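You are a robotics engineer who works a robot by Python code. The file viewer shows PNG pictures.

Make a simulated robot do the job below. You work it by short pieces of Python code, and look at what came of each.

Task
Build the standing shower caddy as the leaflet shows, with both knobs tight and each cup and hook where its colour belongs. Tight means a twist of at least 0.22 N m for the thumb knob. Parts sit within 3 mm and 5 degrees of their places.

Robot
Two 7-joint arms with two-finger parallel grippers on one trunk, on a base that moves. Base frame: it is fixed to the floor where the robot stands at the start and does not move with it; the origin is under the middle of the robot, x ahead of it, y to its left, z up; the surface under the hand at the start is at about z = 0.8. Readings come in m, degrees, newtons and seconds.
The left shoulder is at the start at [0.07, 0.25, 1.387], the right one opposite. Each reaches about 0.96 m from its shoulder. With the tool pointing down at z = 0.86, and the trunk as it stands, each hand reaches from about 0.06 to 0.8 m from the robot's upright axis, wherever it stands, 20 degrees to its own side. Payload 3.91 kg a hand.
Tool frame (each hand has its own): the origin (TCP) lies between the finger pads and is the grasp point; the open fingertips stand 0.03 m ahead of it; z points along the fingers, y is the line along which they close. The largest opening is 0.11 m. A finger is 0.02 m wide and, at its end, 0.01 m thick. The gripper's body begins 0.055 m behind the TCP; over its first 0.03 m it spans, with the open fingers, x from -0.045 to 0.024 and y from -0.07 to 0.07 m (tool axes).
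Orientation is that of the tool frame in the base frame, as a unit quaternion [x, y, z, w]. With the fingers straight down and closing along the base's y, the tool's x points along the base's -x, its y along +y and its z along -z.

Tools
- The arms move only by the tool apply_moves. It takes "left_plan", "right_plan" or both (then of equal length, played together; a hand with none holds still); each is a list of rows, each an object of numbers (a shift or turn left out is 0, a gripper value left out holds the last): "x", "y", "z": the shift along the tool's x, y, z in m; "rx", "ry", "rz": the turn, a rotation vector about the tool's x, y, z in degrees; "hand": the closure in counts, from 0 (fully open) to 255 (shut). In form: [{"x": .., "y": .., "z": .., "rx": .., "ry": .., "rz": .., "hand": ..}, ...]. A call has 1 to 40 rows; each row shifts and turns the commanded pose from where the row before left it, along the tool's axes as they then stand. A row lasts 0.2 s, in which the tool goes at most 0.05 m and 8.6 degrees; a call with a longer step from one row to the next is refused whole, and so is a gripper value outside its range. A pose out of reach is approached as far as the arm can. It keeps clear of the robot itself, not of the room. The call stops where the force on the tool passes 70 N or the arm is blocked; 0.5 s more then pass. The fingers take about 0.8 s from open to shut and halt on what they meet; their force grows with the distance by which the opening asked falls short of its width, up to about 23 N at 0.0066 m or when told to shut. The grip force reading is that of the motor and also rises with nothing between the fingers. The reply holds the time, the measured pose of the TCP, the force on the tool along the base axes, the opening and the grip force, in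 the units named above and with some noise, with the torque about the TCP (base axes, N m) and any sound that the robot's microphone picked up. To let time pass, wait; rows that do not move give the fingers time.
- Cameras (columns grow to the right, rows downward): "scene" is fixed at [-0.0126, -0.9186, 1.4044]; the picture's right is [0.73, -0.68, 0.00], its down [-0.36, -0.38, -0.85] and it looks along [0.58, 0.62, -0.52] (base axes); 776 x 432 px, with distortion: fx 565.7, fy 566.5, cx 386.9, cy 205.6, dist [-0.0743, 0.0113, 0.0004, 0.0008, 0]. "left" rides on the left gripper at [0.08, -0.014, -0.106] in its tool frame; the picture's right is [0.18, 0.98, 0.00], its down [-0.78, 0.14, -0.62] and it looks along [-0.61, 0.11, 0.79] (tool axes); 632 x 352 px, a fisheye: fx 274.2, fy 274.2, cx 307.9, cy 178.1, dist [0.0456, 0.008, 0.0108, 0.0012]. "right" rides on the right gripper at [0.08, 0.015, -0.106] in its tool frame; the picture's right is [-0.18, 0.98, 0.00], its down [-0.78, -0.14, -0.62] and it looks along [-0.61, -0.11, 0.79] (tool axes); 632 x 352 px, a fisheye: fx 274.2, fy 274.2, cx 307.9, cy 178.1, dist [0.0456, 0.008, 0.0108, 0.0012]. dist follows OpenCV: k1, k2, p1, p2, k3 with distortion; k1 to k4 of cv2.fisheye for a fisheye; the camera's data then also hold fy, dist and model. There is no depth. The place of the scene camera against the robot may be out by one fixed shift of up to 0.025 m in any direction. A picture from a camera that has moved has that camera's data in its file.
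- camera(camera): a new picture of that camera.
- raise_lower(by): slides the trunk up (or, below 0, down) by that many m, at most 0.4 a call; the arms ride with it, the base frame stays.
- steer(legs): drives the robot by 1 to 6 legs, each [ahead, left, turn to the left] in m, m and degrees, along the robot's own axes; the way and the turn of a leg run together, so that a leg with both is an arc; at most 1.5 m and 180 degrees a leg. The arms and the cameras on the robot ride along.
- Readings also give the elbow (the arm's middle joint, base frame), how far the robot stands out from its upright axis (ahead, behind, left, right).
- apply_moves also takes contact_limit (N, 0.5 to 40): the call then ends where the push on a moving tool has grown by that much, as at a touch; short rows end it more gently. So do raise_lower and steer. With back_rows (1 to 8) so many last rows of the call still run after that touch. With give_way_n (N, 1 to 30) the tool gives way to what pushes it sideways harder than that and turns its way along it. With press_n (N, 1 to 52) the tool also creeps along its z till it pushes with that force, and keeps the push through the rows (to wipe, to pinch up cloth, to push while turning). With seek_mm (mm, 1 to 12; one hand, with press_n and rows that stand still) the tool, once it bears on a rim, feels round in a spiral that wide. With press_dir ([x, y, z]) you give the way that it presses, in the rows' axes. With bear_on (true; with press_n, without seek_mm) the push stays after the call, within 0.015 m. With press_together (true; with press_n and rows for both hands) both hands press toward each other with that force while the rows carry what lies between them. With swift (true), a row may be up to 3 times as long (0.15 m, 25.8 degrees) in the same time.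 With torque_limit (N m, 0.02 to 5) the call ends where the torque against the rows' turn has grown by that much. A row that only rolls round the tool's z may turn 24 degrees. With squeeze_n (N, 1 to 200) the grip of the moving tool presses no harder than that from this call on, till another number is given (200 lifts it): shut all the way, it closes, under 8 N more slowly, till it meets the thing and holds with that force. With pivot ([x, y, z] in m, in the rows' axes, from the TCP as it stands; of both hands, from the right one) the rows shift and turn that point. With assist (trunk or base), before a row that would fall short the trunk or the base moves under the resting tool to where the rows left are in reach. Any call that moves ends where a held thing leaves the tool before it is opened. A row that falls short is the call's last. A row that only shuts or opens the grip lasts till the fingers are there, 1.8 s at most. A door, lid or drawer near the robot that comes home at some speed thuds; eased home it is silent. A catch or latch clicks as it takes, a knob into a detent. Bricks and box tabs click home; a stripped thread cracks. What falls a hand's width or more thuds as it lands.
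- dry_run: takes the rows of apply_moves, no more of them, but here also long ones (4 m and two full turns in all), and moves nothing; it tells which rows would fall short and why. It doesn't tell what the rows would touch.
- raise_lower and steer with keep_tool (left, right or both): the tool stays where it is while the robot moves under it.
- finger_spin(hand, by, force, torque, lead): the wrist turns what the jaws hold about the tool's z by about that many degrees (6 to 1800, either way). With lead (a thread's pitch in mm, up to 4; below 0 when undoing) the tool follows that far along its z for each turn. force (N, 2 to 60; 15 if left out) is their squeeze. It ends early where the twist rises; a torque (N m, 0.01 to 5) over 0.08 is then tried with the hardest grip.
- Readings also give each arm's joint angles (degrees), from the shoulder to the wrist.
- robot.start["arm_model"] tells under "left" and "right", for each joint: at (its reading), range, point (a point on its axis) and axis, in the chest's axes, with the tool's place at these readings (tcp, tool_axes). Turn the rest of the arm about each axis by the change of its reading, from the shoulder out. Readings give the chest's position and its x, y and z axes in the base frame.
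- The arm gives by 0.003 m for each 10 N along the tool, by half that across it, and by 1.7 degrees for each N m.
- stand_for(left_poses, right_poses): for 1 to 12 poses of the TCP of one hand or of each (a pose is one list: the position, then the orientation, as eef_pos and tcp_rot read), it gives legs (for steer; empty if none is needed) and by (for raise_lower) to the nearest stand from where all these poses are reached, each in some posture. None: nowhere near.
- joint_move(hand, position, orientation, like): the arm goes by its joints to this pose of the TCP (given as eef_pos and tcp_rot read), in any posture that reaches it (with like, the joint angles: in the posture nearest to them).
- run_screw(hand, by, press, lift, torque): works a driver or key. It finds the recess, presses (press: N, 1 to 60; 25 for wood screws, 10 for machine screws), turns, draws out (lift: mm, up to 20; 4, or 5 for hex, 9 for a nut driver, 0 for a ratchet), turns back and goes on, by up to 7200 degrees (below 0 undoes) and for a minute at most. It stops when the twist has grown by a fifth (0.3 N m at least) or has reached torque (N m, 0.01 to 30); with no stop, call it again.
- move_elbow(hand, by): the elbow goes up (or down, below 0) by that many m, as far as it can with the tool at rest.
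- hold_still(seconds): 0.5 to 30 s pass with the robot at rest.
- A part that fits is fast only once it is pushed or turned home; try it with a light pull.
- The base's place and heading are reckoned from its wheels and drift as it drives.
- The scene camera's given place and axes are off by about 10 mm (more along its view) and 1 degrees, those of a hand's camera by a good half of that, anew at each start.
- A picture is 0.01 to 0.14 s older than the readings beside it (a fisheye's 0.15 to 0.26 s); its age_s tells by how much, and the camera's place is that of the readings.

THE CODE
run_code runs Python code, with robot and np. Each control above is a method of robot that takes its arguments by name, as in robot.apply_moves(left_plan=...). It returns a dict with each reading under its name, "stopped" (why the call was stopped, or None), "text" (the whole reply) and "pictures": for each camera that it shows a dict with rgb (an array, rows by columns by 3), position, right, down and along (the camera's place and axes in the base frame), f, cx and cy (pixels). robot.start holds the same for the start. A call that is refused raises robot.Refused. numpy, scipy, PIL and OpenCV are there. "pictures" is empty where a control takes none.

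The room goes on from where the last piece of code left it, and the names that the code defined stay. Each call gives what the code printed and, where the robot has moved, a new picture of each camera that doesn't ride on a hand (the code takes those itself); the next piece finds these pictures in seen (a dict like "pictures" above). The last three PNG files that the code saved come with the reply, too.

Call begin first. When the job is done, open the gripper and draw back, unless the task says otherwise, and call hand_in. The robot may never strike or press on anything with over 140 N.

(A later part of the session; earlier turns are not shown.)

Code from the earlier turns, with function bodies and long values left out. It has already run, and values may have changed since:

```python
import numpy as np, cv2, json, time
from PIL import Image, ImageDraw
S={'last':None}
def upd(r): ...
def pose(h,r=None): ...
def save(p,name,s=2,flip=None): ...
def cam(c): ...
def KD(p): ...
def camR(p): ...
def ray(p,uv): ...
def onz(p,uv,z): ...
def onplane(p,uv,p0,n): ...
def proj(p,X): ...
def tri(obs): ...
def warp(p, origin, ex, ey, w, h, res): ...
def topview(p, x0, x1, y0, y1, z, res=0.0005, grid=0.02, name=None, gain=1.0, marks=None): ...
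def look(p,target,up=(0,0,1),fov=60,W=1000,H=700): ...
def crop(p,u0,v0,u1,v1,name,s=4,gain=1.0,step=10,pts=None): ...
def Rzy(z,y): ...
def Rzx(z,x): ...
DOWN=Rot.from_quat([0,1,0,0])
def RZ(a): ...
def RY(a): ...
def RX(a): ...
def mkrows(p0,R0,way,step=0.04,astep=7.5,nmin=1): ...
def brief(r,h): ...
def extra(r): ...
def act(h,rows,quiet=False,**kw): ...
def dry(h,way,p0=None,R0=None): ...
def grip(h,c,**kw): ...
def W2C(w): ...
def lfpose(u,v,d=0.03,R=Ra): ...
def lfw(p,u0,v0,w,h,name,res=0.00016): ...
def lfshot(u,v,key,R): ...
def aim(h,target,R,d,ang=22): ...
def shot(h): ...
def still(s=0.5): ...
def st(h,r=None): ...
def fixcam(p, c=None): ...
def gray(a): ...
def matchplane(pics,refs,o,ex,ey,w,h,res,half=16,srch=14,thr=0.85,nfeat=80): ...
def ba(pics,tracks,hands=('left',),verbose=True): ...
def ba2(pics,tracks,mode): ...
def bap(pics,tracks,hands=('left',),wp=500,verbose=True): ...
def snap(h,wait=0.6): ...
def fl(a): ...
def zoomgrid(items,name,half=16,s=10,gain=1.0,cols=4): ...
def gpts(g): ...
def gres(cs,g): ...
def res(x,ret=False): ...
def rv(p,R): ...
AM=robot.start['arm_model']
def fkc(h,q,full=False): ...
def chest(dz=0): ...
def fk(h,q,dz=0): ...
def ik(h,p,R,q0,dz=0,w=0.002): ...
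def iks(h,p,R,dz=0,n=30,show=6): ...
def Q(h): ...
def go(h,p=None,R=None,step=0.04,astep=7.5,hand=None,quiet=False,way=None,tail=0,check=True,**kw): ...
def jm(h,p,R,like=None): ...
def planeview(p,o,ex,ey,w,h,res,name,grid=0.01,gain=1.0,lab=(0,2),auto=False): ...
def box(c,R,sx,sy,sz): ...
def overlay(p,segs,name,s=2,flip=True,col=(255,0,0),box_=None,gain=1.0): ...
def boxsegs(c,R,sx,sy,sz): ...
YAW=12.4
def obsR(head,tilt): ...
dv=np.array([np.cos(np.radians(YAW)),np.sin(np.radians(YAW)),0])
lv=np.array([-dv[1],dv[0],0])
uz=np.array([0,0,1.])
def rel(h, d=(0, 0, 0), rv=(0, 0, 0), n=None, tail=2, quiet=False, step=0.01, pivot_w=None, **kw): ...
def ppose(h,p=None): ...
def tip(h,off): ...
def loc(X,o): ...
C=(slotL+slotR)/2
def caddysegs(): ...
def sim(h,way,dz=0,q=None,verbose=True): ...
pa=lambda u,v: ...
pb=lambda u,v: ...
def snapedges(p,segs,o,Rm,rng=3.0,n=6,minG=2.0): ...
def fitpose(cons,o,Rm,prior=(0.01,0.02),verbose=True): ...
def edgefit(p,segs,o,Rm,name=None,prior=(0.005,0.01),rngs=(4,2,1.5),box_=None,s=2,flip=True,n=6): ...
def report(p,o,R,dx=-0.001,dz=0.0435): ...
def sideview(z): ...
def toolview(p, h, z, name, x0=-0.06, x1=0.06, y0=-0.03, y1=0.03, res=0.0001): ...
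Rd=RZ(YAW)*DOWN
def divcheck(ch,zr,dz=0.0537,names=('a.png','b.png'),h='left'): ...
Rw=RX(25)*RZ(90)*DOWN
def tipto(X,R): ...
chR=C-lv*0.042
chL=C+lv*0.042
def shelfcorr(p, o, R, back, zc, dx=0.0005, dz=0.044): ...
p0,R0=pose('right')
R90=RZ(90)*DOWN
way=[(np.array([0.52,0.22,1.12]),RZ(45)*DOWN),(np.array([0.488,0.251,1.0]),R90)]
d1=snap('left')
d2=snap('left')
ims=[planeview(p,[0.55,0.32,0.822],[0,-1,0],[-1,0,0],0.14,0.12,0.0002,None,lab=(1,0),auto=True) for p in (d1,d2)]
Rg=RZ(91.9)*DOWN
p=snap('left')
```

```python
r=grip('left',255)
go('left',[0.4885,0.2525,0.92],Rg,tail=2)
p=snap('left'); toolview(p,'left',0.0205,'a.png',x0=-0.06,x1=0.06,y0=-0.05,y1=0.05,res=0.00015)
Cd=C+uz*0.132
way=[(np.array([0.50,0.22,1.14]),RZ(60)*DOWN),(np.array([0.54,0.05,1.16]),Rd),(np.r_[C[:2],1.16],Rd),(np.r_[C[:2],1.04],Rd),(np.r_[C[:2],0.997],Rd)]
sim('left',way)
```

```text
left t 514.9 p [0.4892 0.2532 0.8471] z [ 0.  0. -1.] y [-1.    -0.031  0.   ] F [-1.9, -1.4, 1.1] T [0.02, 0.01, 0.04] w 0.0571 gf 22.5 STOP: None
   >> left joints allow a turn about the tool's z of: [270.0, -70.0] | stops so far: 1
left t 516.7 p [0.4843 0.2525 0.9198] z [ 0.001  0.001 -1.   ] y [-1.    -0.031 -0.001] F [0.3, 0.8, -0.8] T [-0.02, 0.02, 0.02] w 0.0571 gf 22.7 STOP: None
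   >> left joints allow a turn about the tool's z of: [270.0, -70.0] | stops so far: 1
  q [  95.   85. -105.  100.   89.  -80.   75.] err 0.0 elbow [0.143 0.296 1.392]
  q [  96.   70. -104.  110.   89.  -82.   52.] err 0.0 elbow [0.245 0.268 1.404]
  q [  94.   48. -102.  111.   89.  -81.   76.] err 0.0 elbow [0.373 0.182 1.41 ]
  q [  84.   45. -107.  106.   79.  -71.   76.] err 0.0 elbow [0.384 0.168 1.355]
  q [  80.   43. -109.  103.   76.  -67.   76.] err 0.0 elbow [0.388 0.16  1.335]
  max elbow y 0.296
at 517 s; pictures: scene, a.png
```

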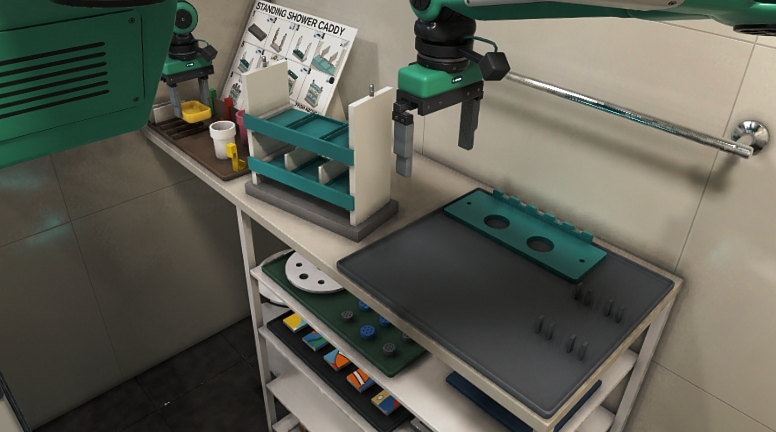

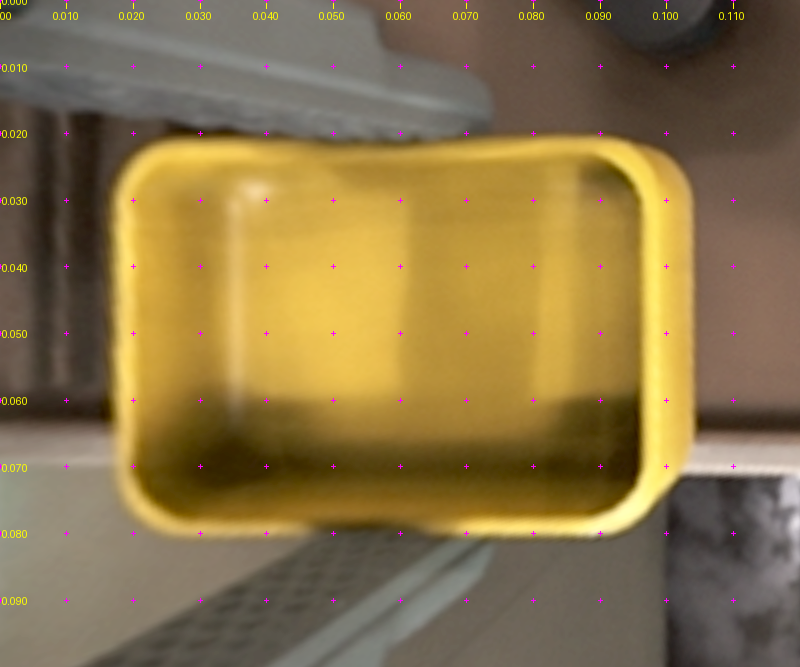

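```python
go('left',way=way[:3]); st('left')
go('left',np.r_[C[:2],1.045],Rd,contact_limit=5); st('left')
p=snap('left'); save(p,'a.png',2,flip=True); tp,tR=ppose('left',p); print(loc(tp,C))
planeview(p,C+uz*0.141+dv*0.06+lv*0.06,-lv,-dv,0.12,0.13,0.00013,'b.png',lab=None,auto=True)
```

```text
left t 522.0 p [ 0.5564 -0.1361  1.1579] z [ 0.001 -0.006 -1.   ] y [-0.219  0.976 -0.006] F [0.8, -0.5, -0.1] T [-0.01, -0.01, 0.01] w 0.0571 gf 23.0 STOP: None
   >> left joints allow a turn about the tool's z of: [240.0, -90.0] | stops so far: 1
  elbow [0.3705, 0.1818, 1.4229] out [0.589, 0.29, 0.611, 0.556] q [96.6, 47.9, -105.4, 112.0, 90.2, -78.3, 76.3]
left t 527.1 p [ 0.5559 -0.1356  1.0464] z [ 0.    -0.002 -1.   ] y [-0.215  0.977 -0.002] F [-0.2, 0.3, 0.4] T [-0.02, -0.01, -0.01] w 0.0571 gf 23.2 STOP: None
   >> left joints allow a turn about the tool's z of: [250.0, -90.0] | stops so far: 1
  elbow [0.3857, 0.1689, 1.3718] out [0.587, 0.29, 0.603, 0.556] q [86.9, 45.5, -110.0, 107.9, 80.5, -69.5, 77.1]
[  0.5932  -0.4317 222.1933]
at 528 s; pictures: scene, a.png, b.png
```

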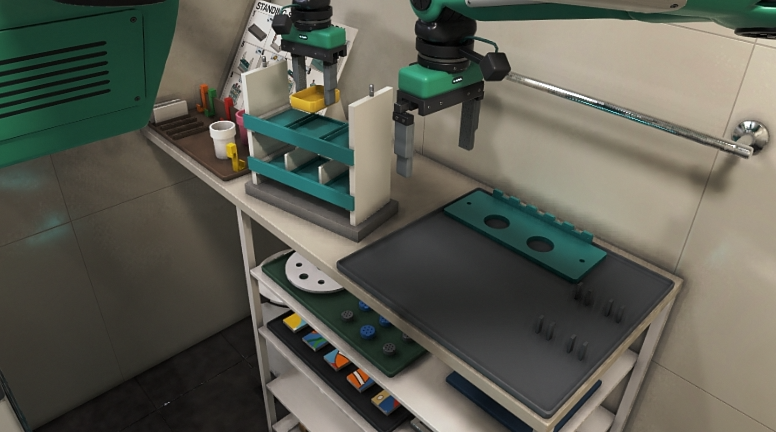

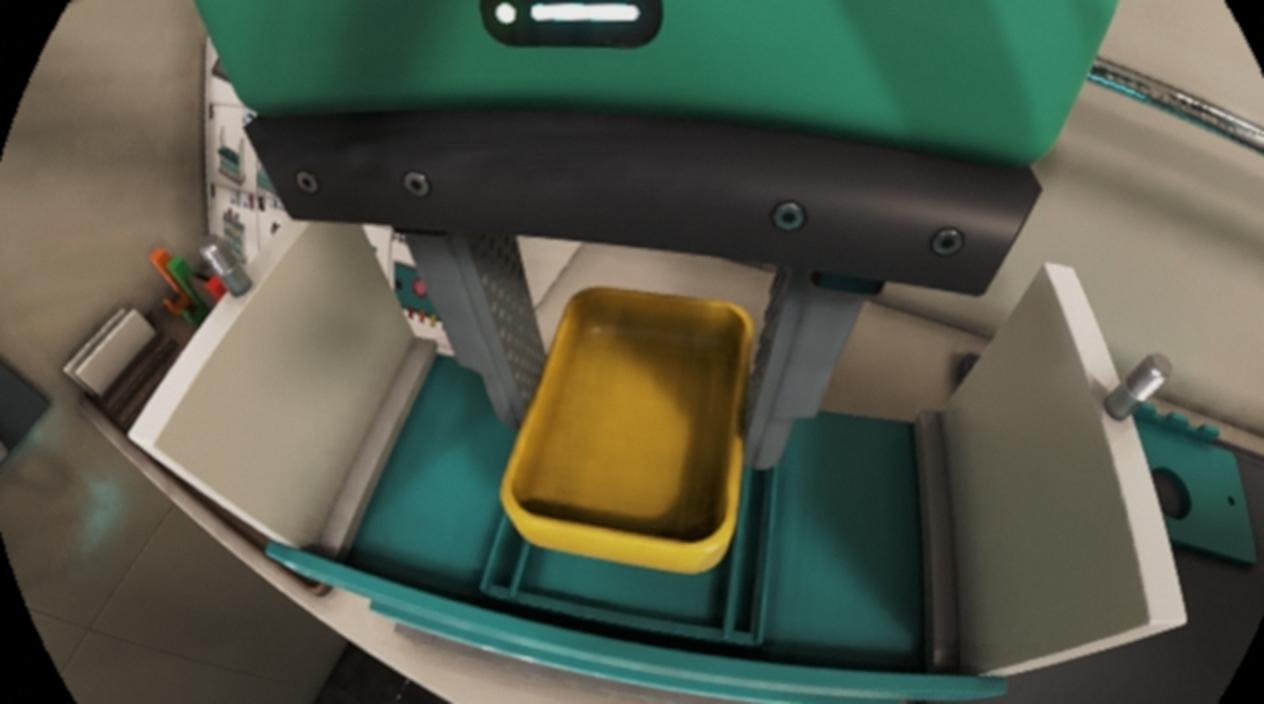

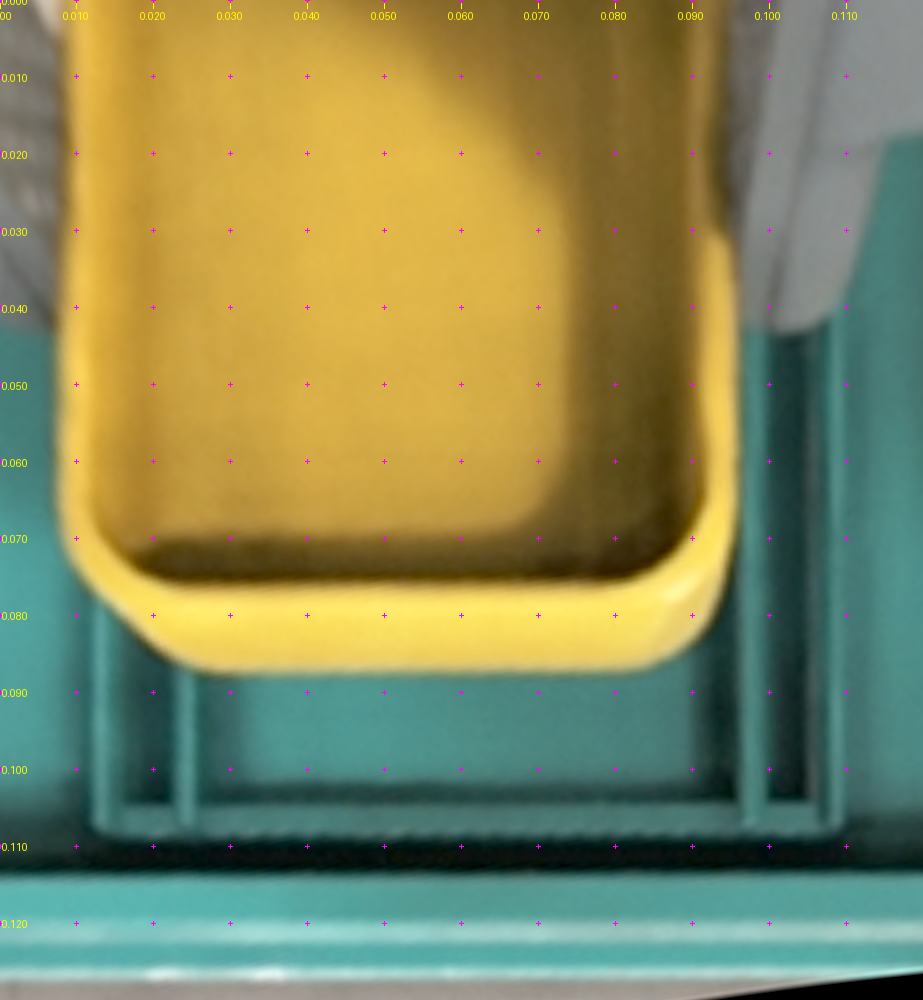

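```python
rel('left',-dv*0.0026-lv*0.001-uz*0.034,contact_limit=4)
p=snap('left'); save(p,'a.png',2,flip=True); tp,tR=ppose('left',p); print(loc(tp,C))
planeview(p,C+uz*0.141+dv*0.06+lv*0.06,-lv,-dv,0.12,0.13,0.00013,'b.png',lab=None,auto=True)
```

```text
left t 529.6 p [ 0.5524 -0.1368  1.0123] z [ 0.    -0.002 -1.   ] y [-0.215  0.977 -0.002] F [0.0, 0.6, -0.8] T [-0.02, 0.01, 0.01] w 0.0571 gf 22.5 STOP: None
   >> left joints allow a turn about the tool's z of: [250.0, -100.0] | stops so far: 1
[ -2.2479  -0.6141 188.3715]
at 530 s; pictures: scene, a.png, b.png
```

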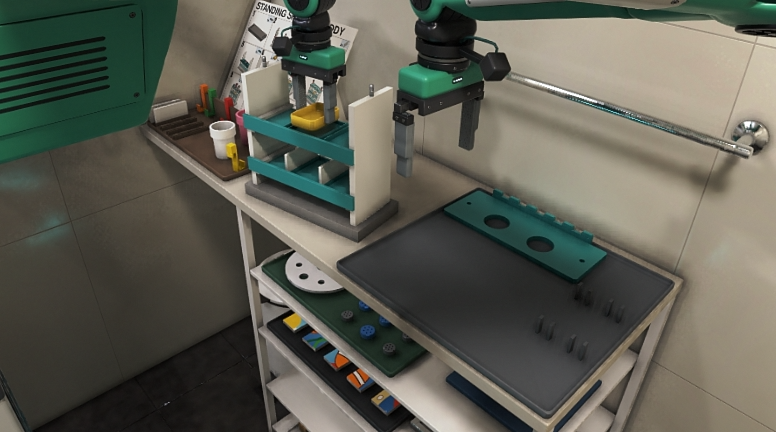

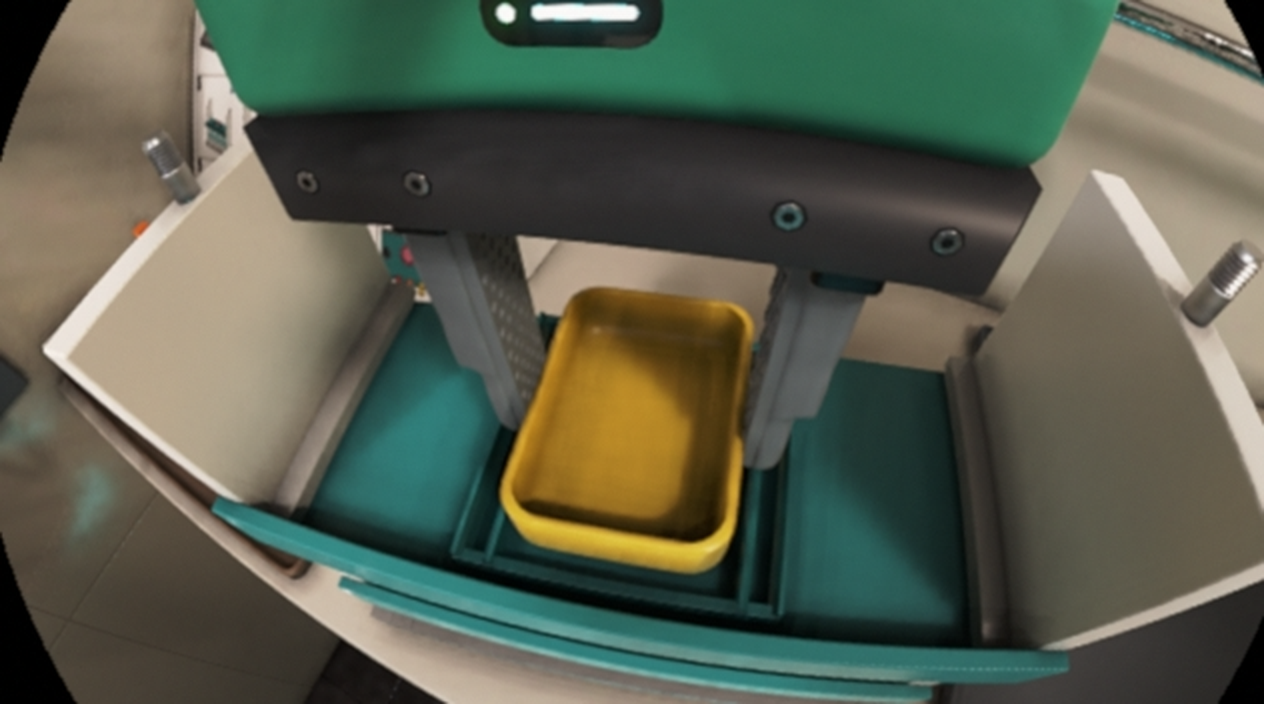

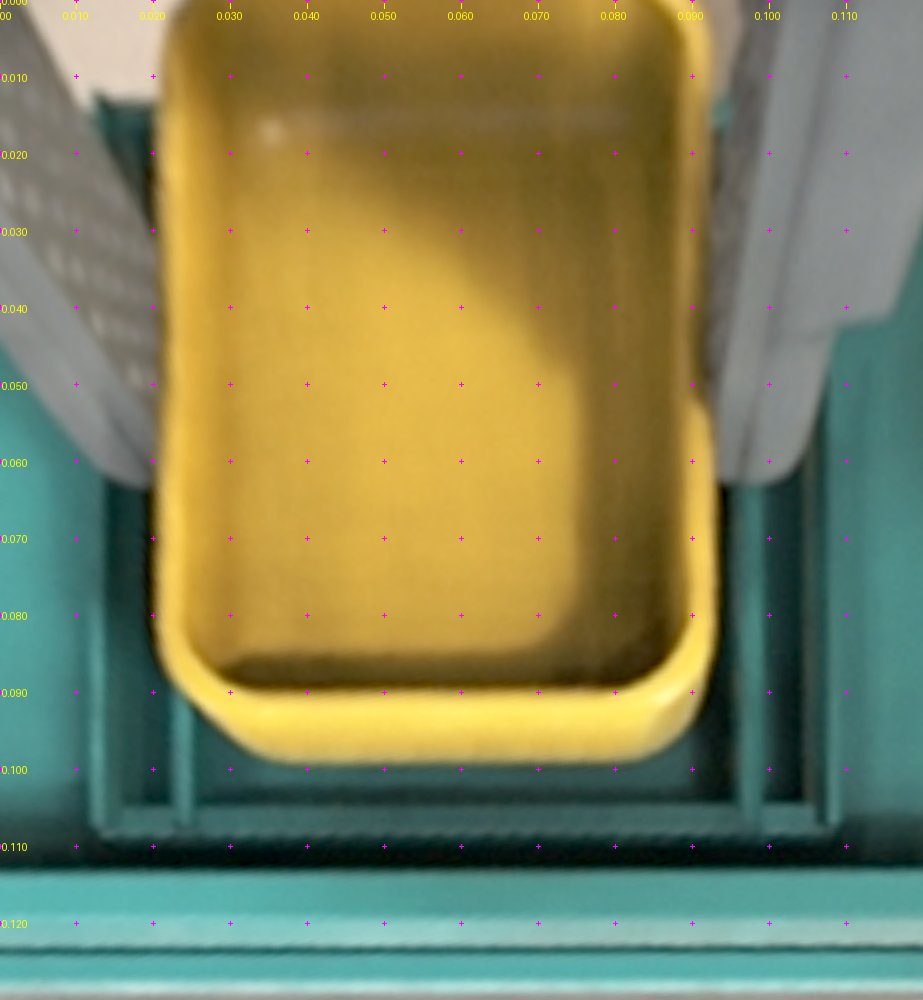

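```python
rel('left',-uz*0.02,contact_limit=3,step=0.002)
p=snap('left'); save(p,'a.png',2,flip=True); tp,tR=ppose('left',p); print(loc(tp,C)); print(S['last']['left_mean force'])
planeview(p,C+uz*0.141+dv*0.06+lv*0.06,-lv,-dv,0.12,0.13,0.00013,'b.png',lab=None,auto=True)
```

```text
left t 533.1 p [ 0.5532 -0.1363  0.9957] z [ 0.    -0.002 -1.   ] y [-0.215  0.977 -0.002] F [0.4, -0.3, 0.1] T [0.03, -0.01, -0.03] w 0.0571 gf 22.8 STOP: stopped in row 12 (left hand): the force on the tool changed by as much as was asked; the commanded pose now lies on the row's line, as far along as the tool got
   >> left joints allow a turn about the tool's z of: [250.0, -100.0] | stops so far: 1 | stopped in row 12 (left hand): the force on the tool changed by as much as was asked; the commanded pose now lies on the row's line, as far along as the tool got
[ -0.794    0.1171 172.6257]
[0.12, -0.29, 0.34]
at 534 s; pictures: scene, a.png, b.png
```

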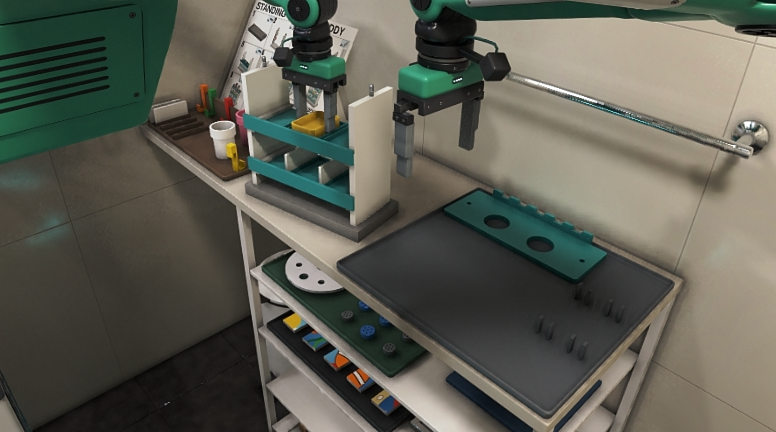

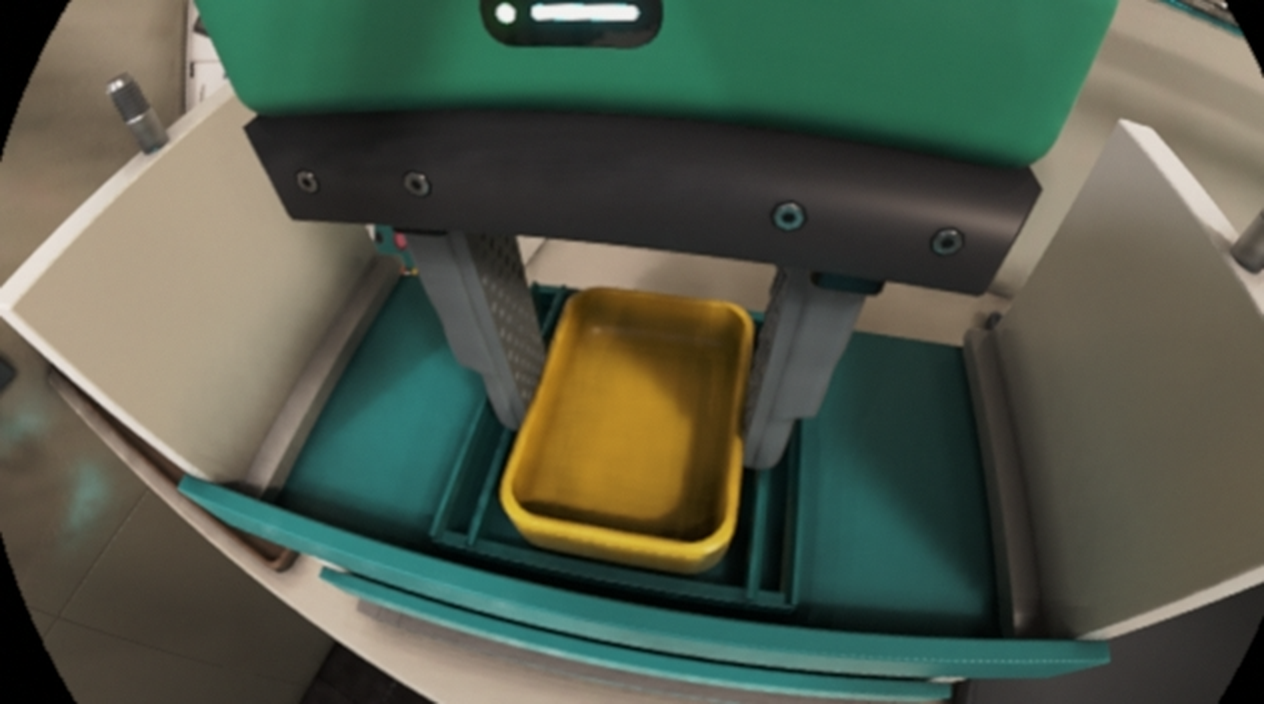

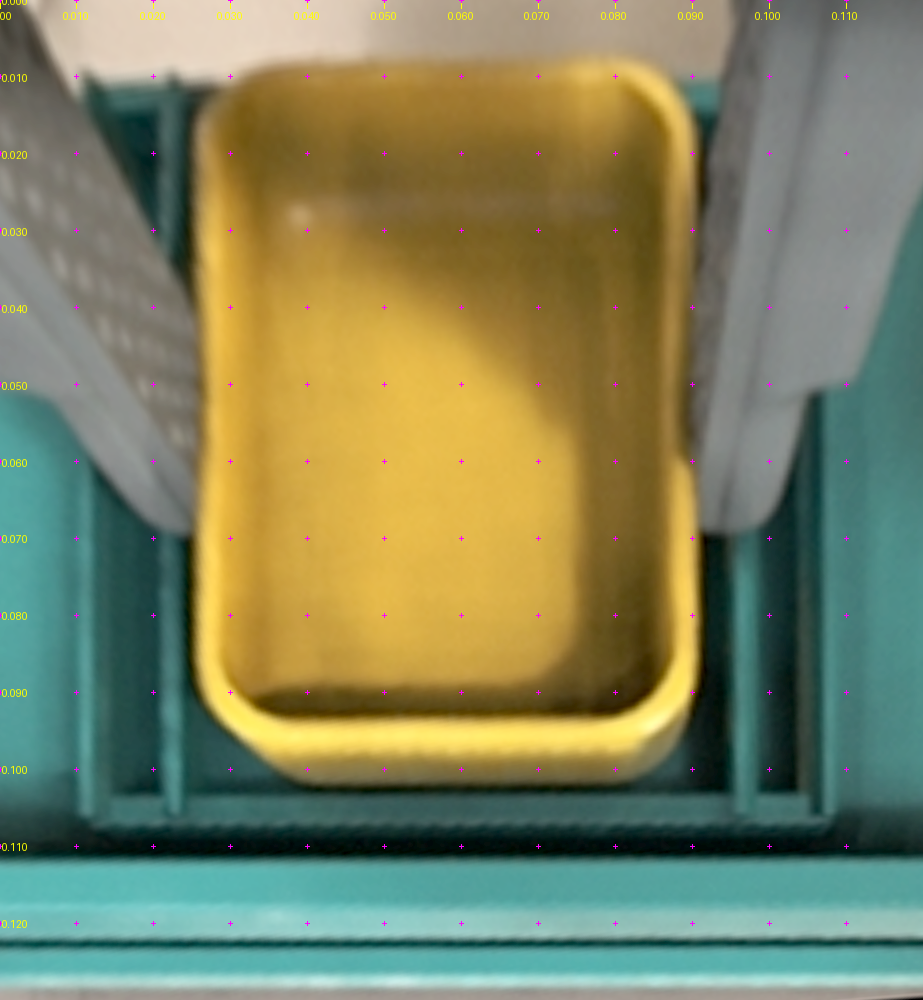

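```python
grip('left',W2C(0.072))
rel('left',uz*0.05,step=0.02)
go('left',C+uz*0.235+dv*0.07,Rd,hand=W2C(0.10))
p=snap('left'); save(p,'a.png',2,flip=True); tp,tR=ppose('left',p); print(loc(tp,C))
planeview(p,C+uz*0.145+dv*0.06+lv*0.06,-lv,-dv,0.12,0.13,0.00013,'b.png',lab=None,auto=True)
```

```text
left t 535.3 p [ 0.5521 -0.1352  0.9958] z [ 0.    -0.002 -1.   ] y [-0.215  0.977 -0.002] F [-0.1, -0.1, 0.2] T [0.02, 0.0, 0.0] w 0.0714 gf 0.0 STOP: None
   >> left joints allow a turn about the tool's z of: [250.0, -100.0] | stops so far: 1
left t 536.6 p [ 0.5532 -0.137   1.0466] z [ 0.    -0.002 -1.   ] y [-0.215  0.977 -0.002] F [0.9, -0.5, 0.4] T [-0.02, 0.01, 0.0] w 0.0714 gf 0.0 STOP: None
   >> left joints allow a turn about the tool's z of: [250.0, -90.0] | stops so far: 1
left t 537.4 p [ 0.624  -0.1194  1.062 ] z [-0.     0.004 -1.   ] y [-0.215  0.977  0.004] F [0.3, -0.8, -0.9] T [0.01, -0.01, -0.01] w 0.1001 gf 0.1 STOP: None
   >> left joints allow a turn about the tool's z of: [230.0, -100.0] | stops so far: 1
[ 71.6111   0.5964 235.973 ]
at 538 s; pictures: scene, a.png, b.png
```

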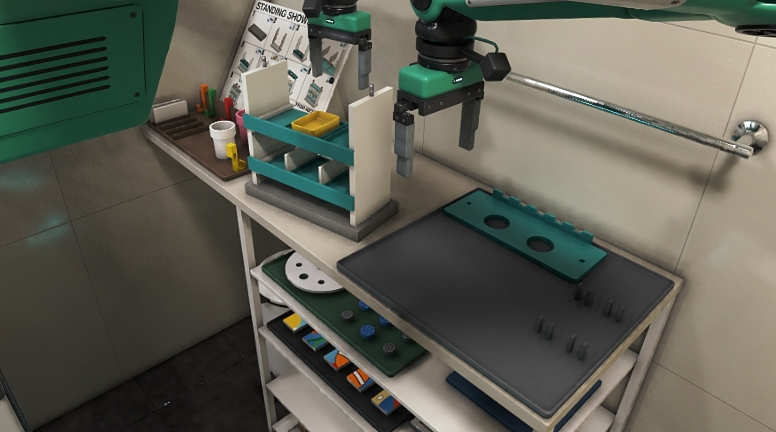

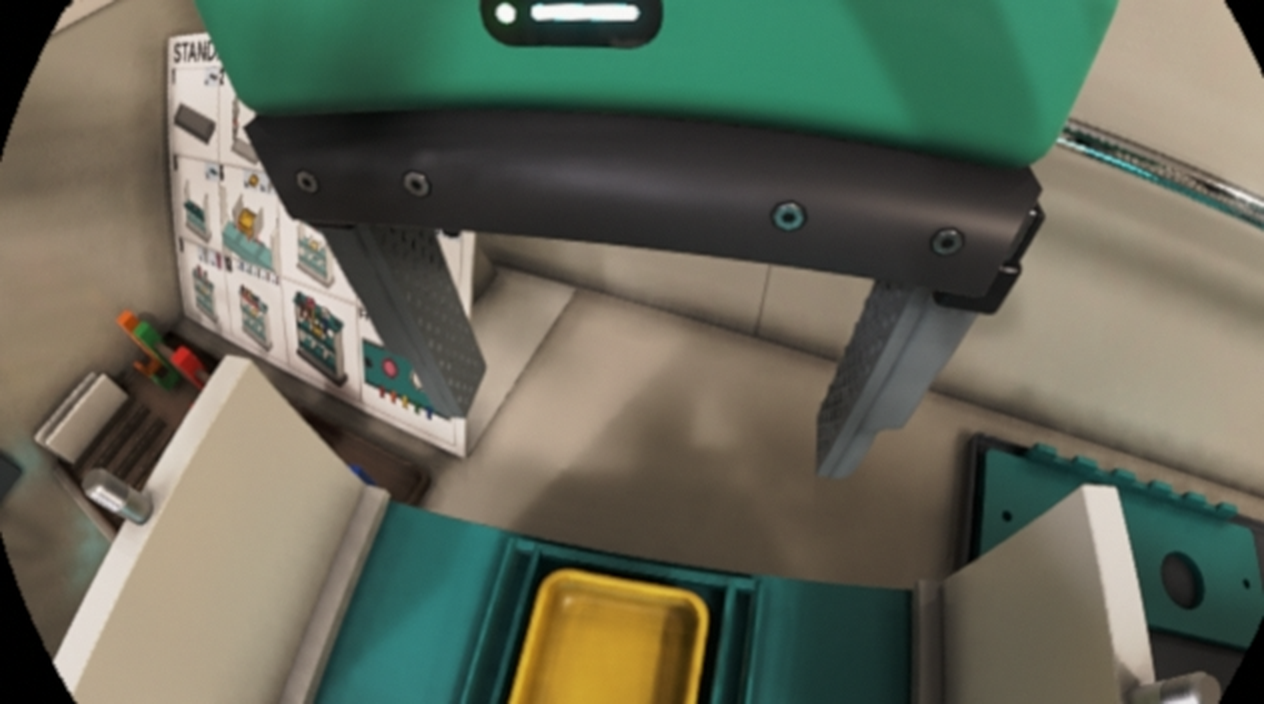

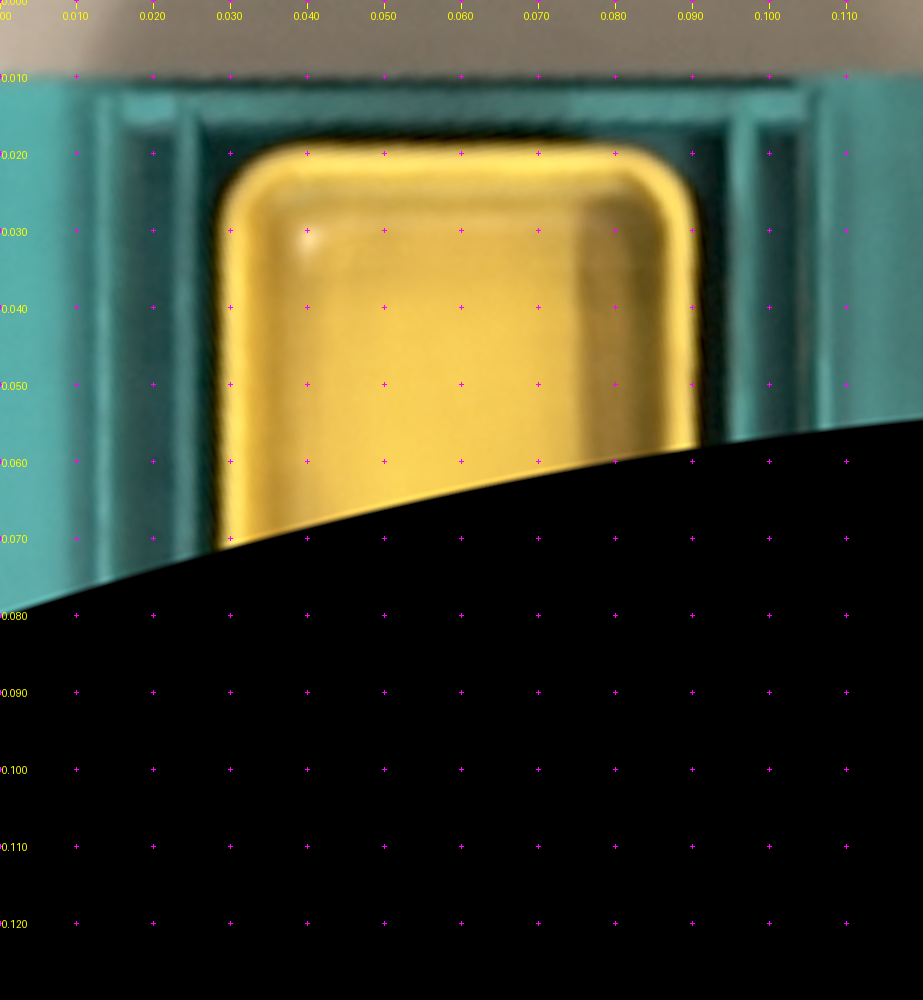

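```python
go('left',C+uz*0.335,Rd); st('left')
print(AM['left']['range'])
RinsL=RZ(YAW)*Rw; RinsR=RZ(YAW+180)*Rw
w1=[(np.array([0.54,0.05,1.16]),RZ(45)*DOWN),(np.array([0.50,0.25,1.08]),R90),(np.array([0.50,0.38,0.95]),Rw),(np.array([0.50,0.44,0.86]),Rw)]
q=sim('left',w1)
print('to left channel')
w2=[(np.array([0.50,0.38,0.95]),Rw),(np.array([0.50,0.22,1.14]),Rw),(chL*[1,1,0]+uz*1.17,RinsL),(chL*[1,1,0]+uz*1.01,RinsL)]
q2=sim('left',w2,q=q)
print('to right channel')
w3=[(np.array([0.50,0.38,0.95]),Rw),(np.array([0.50,0.22,1.14]),R90),(np.array([0.54,0.05,1.17]),DOWN),(chR*[1,1,0]+uz*1.17,RZ(YAW-90)*DOWN),(chR*[1,1,0]+uz*1.15,RinsR),(chR*[1,1,0]+uz*1.01,RinsR)]
q3=sim('left',w3,q=q)
print(chL,chR)
```

```text
left t 539.3 p [ 0.5547 -0.1349  1.157 ] z [ 0.002 -0.004 -1.   ] y [-0.217  0.976 -0.004] F [-0.8, 0.2, 0.1] T [0.01, 0.02, -0.01] w 0.1001 gf 0.0 STOP: None
   >> left joints allow a turn about the tool's z of: [240.0, -90.0] | stops so far: 1
  elbow [0.3682, 0.1837, 1.409] out [0.585, 0.29, 0.613, 0.556] q [93.3, 48.6, -101.7, 112.5, 88.3, -80.4, 76.3]
[[-66.0, 170.0], [-23.0, 147.0], [-147.0, 147.0], [2.0, 144.0], [-164.0, 164.0], [-115.0, 115.0], [-172.0, 172.0]]
  q [  95.   70. -103.  110.   89.  -81.   84.] err 0.0 elbow [0.245 0.267 1.405]
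  q [  88.   84. -107.   94.   88.  -71.  100.] err 0.0 elbow [0.152 0.293 1.39 ]
  q [  76.   74. -116.   75.   66.  -54.  109.] err 0.0 elbow [0.214 0.276 1.357]
  q [  61.   62. -115.   49.   81.  -40.   96.] err 0.0 elbow [0.263 0.243 1.292]
  max elbow y 0.293
to left channel
  q [  74.   74. -114.   75.   66.  -55.  109.] err 0.0 elbow [0.212 0.276 1.355]
  q [  91.   81. -105.  108.   64.  -90.  120.] err 0.0 elbow [0.171 0.289 1.394]
  q [  90.   43.  -99.  109.   82. -106.  168.] err 0.0 elbow [0.398 0.154 1.395]
  q [  77.   39. -106.  101.   70.  -93.  169.] err 0.0 elbow [0.405 0.133 1.32 ]
  max elbow y 0.29
to right channel
  q [  74.   74. -114.   75.   66.  -55.  109.] err 0.0 elbow [0.212 0.276 1.355]
  q [  91.   85. -101.  100.   88.  -80.  105.] err 0.0 elbow [0.143 0.294 1.395]
  q [  93.   71. -100.  110.   89.  -83.   39.] err 0.0 elbow [0.243 0.267 1.403]
  q [ 92.  42. -99. 109.  89. -83. -11.] err 0.0 elbow [0.4   0.152 1.407]
  q [ 83.  54. -93. 113.  92. -60. -21.] err 0.0 elbow [0.342 0.208 1.366]
  q [ 71.  50. -99. 105.  82. -48. -24.] err 0.0 elbow [0.349 0.189 1.307]
  max elbow y 0.294
[ 0.5454 -0.0949  0.8245] [ 0.5635 -0.1769  0.8245]
at 539 s; pictures: scene
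```

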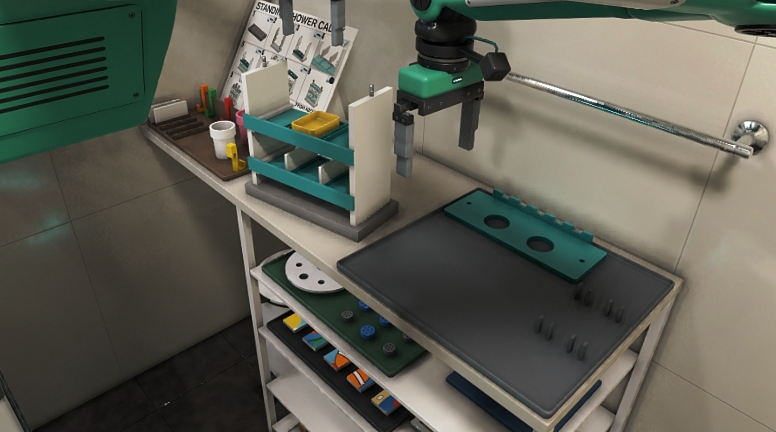

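```python
go('left',way=w1[:3],hand=0); st('left')
e1=snap('left'); save(e1,'a.png',2,flip=True)
go('left',[0.502,0.402,0.905],Rw,contact_limit=4); st('left')
e2=snap('left'); save(e2,'b.png',2,flip=True)
ims=[planeview(p,[0.43,0.4265,0.87],[1,0,0],[0,0,-1],0.14,0.085,0.00013,None,lab=(0,2),auto=True) for p in (e1,e2)]
Image.fromarray(np.vstack([np.array(i) for i in ims])).save('c.png')
```

```text
left t 543.5 p [0.4993 0.3787 0.9508] z [-0.002  0.42  -0.908] y [-1.     0.002  0.003] F [0.2, 0.3, -0.9] T [-0.02, -0.01, 0.01] w 0.1102 gf 0.1 STOP: None
   >> left joints allow a turn about the tool's z of: [280.0, -60.0] | stops so far: 1
  elbow [0.202, 0.2826, 1.3523] out [0.548, 0.29, 0.753, 0.555] q [74.6, 75.4, -113.4, 76.9, 65.0, -56.2, 108.8]
left t 546.6 p [0.502  0.4013 0.9062] z [-0.001  0.425 -0.905] y [-1.    -0.003 -0.001] F [0.3, 0.6, -0.4] T [-0.04, 0.0, 0.0] w 0.1102 gf 0.1 STOP: None
   >> left joints allow a turn about the tool's z of: [280.0, -60.0] | stops so far: 1
  elbow [0.2292, 0.2689, 1.33] out [0.551, 0.29, 0.777, 0.555] q [70.5, 70.4, -116.0, 67.2, 69.0, -48.8, 106.8]
at 547 s; pictures: scene, a.png, b.png, c.png
```

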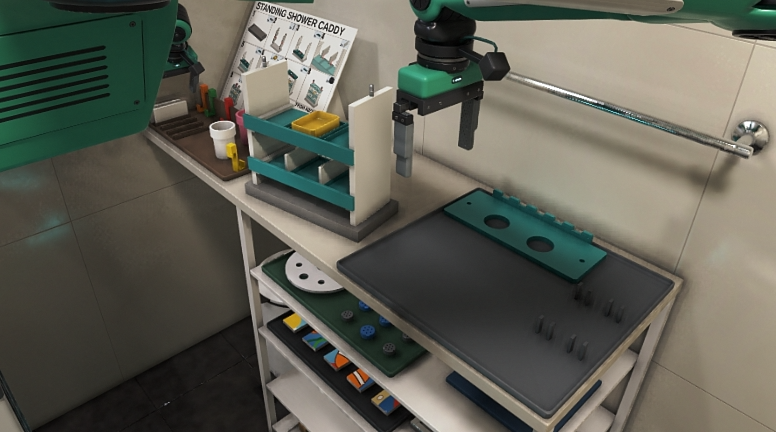

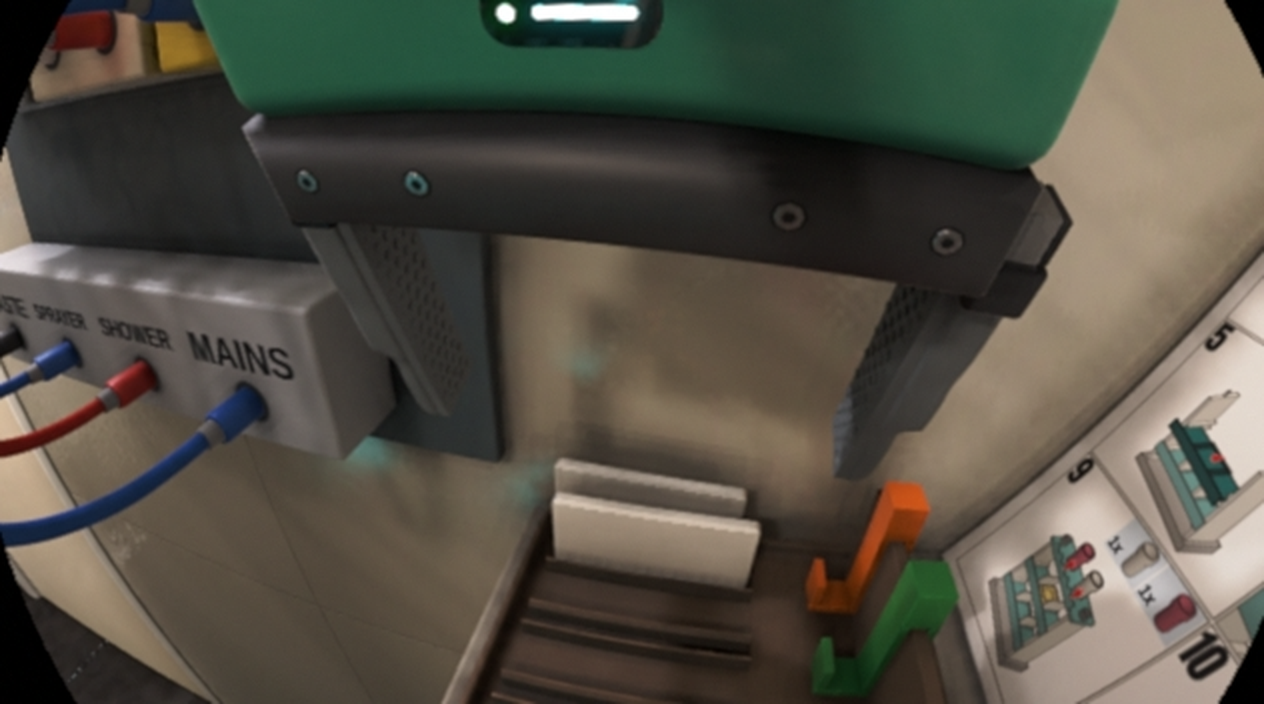

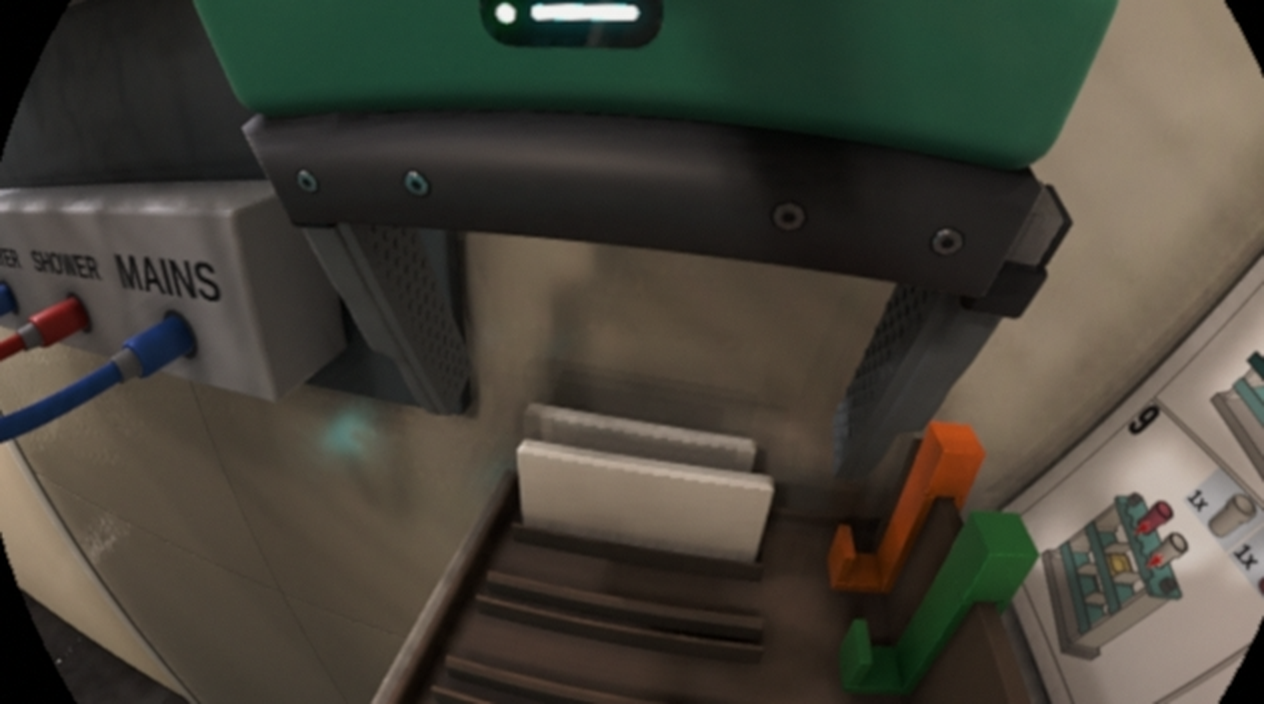

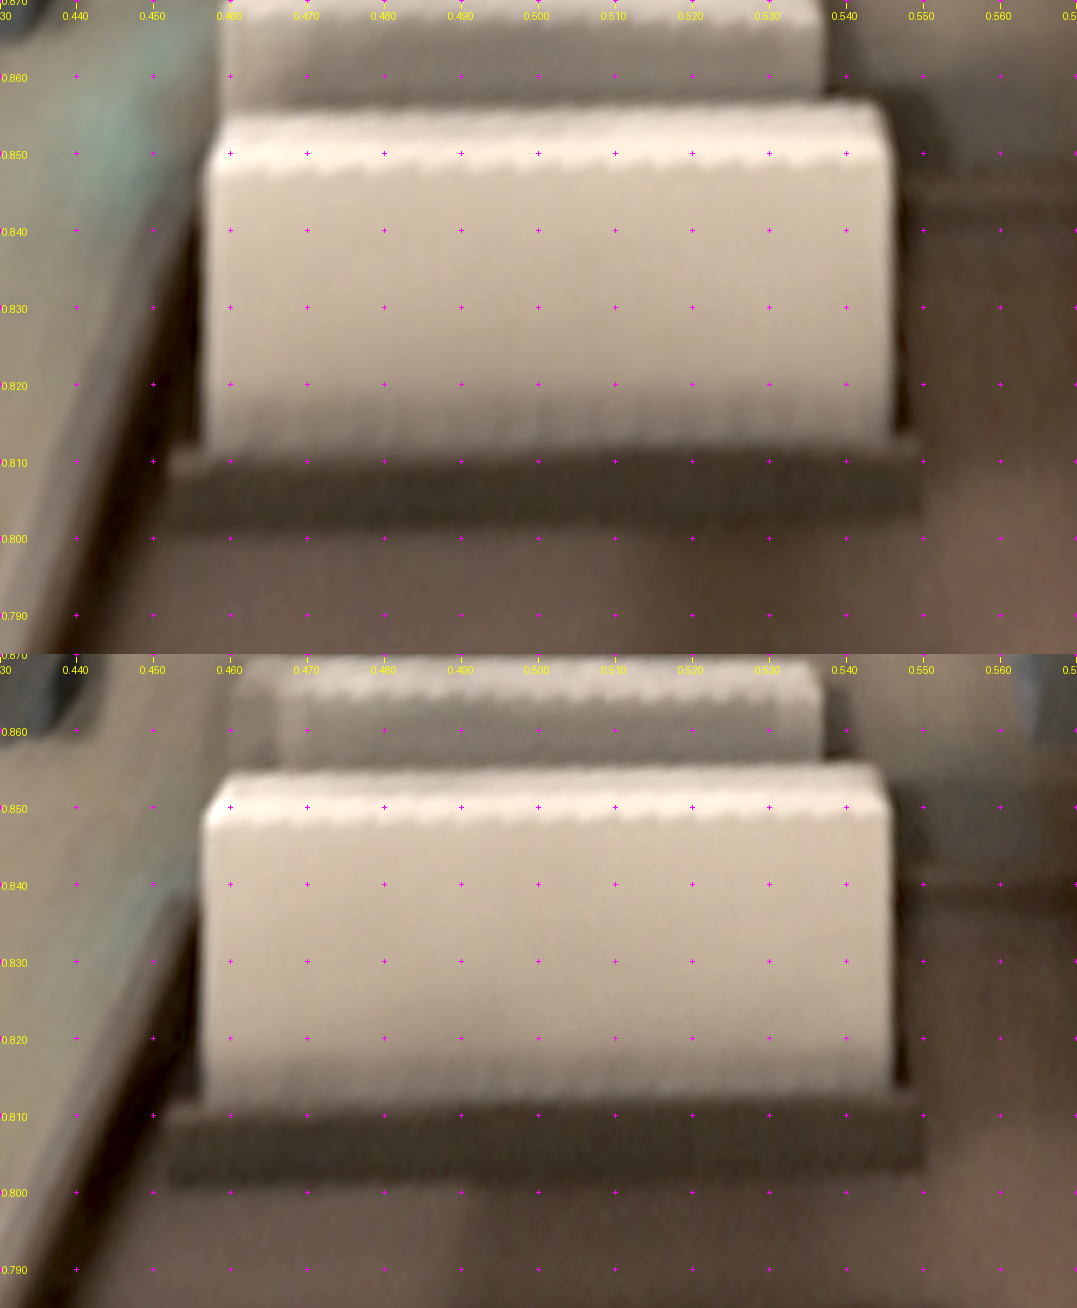

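```python
Rw2=RZ(0.6)*Rw
go('left',[0.5012,0.414,0.893],Rw2,hand=W2C(0.101),contact_limit=4,tail=2)
print(ppose('left')[0])
go('left',[0.5012,0.4181,0.8635],Rw2,contact_limit=3,tail=2)
e3=snap('left'); save(e3,'a.png',2,flip=True); print(ppose('left',e3)[0])
planeview(e3,[0.43,0.425,0.87],[1,0,0],[0,0,-1],0.14,0.085,0.00013,'b.png',lab=(0,2),auto=True)
```

```text
left t 548.4 p [0.5019 0.4157 0.8936] z [-0.006  0.421 -0.907] y [-1.    -0.011  0.002] F [-0.6, 0.0, -0.1] T [0.02, 0.01, 0.02] w 0.101 gf 0.0 STOP: None
   >> left joints allow a turn about the tool's z of: [270.0, -70.0] | stops so far: 1
[0.5023 0.4143 0.8928]
left t 550.2 p [0.5021 0.4173 0.863 ] z [ 0.     0.428 -0.904] y [-1.    -0.01  -0.005] F [0.0, -0.3, 0.0] T [0.0, 0.02, -0.03] w 0.101 gf 0.1 STOP: None
   >> left joints allow a turn about the tool's z of: [270.0, -70.0] | stops so far: 1
[0.5019 0.4172 0.8613]
at 551 s; pictures: scene, a.png, b.png
```

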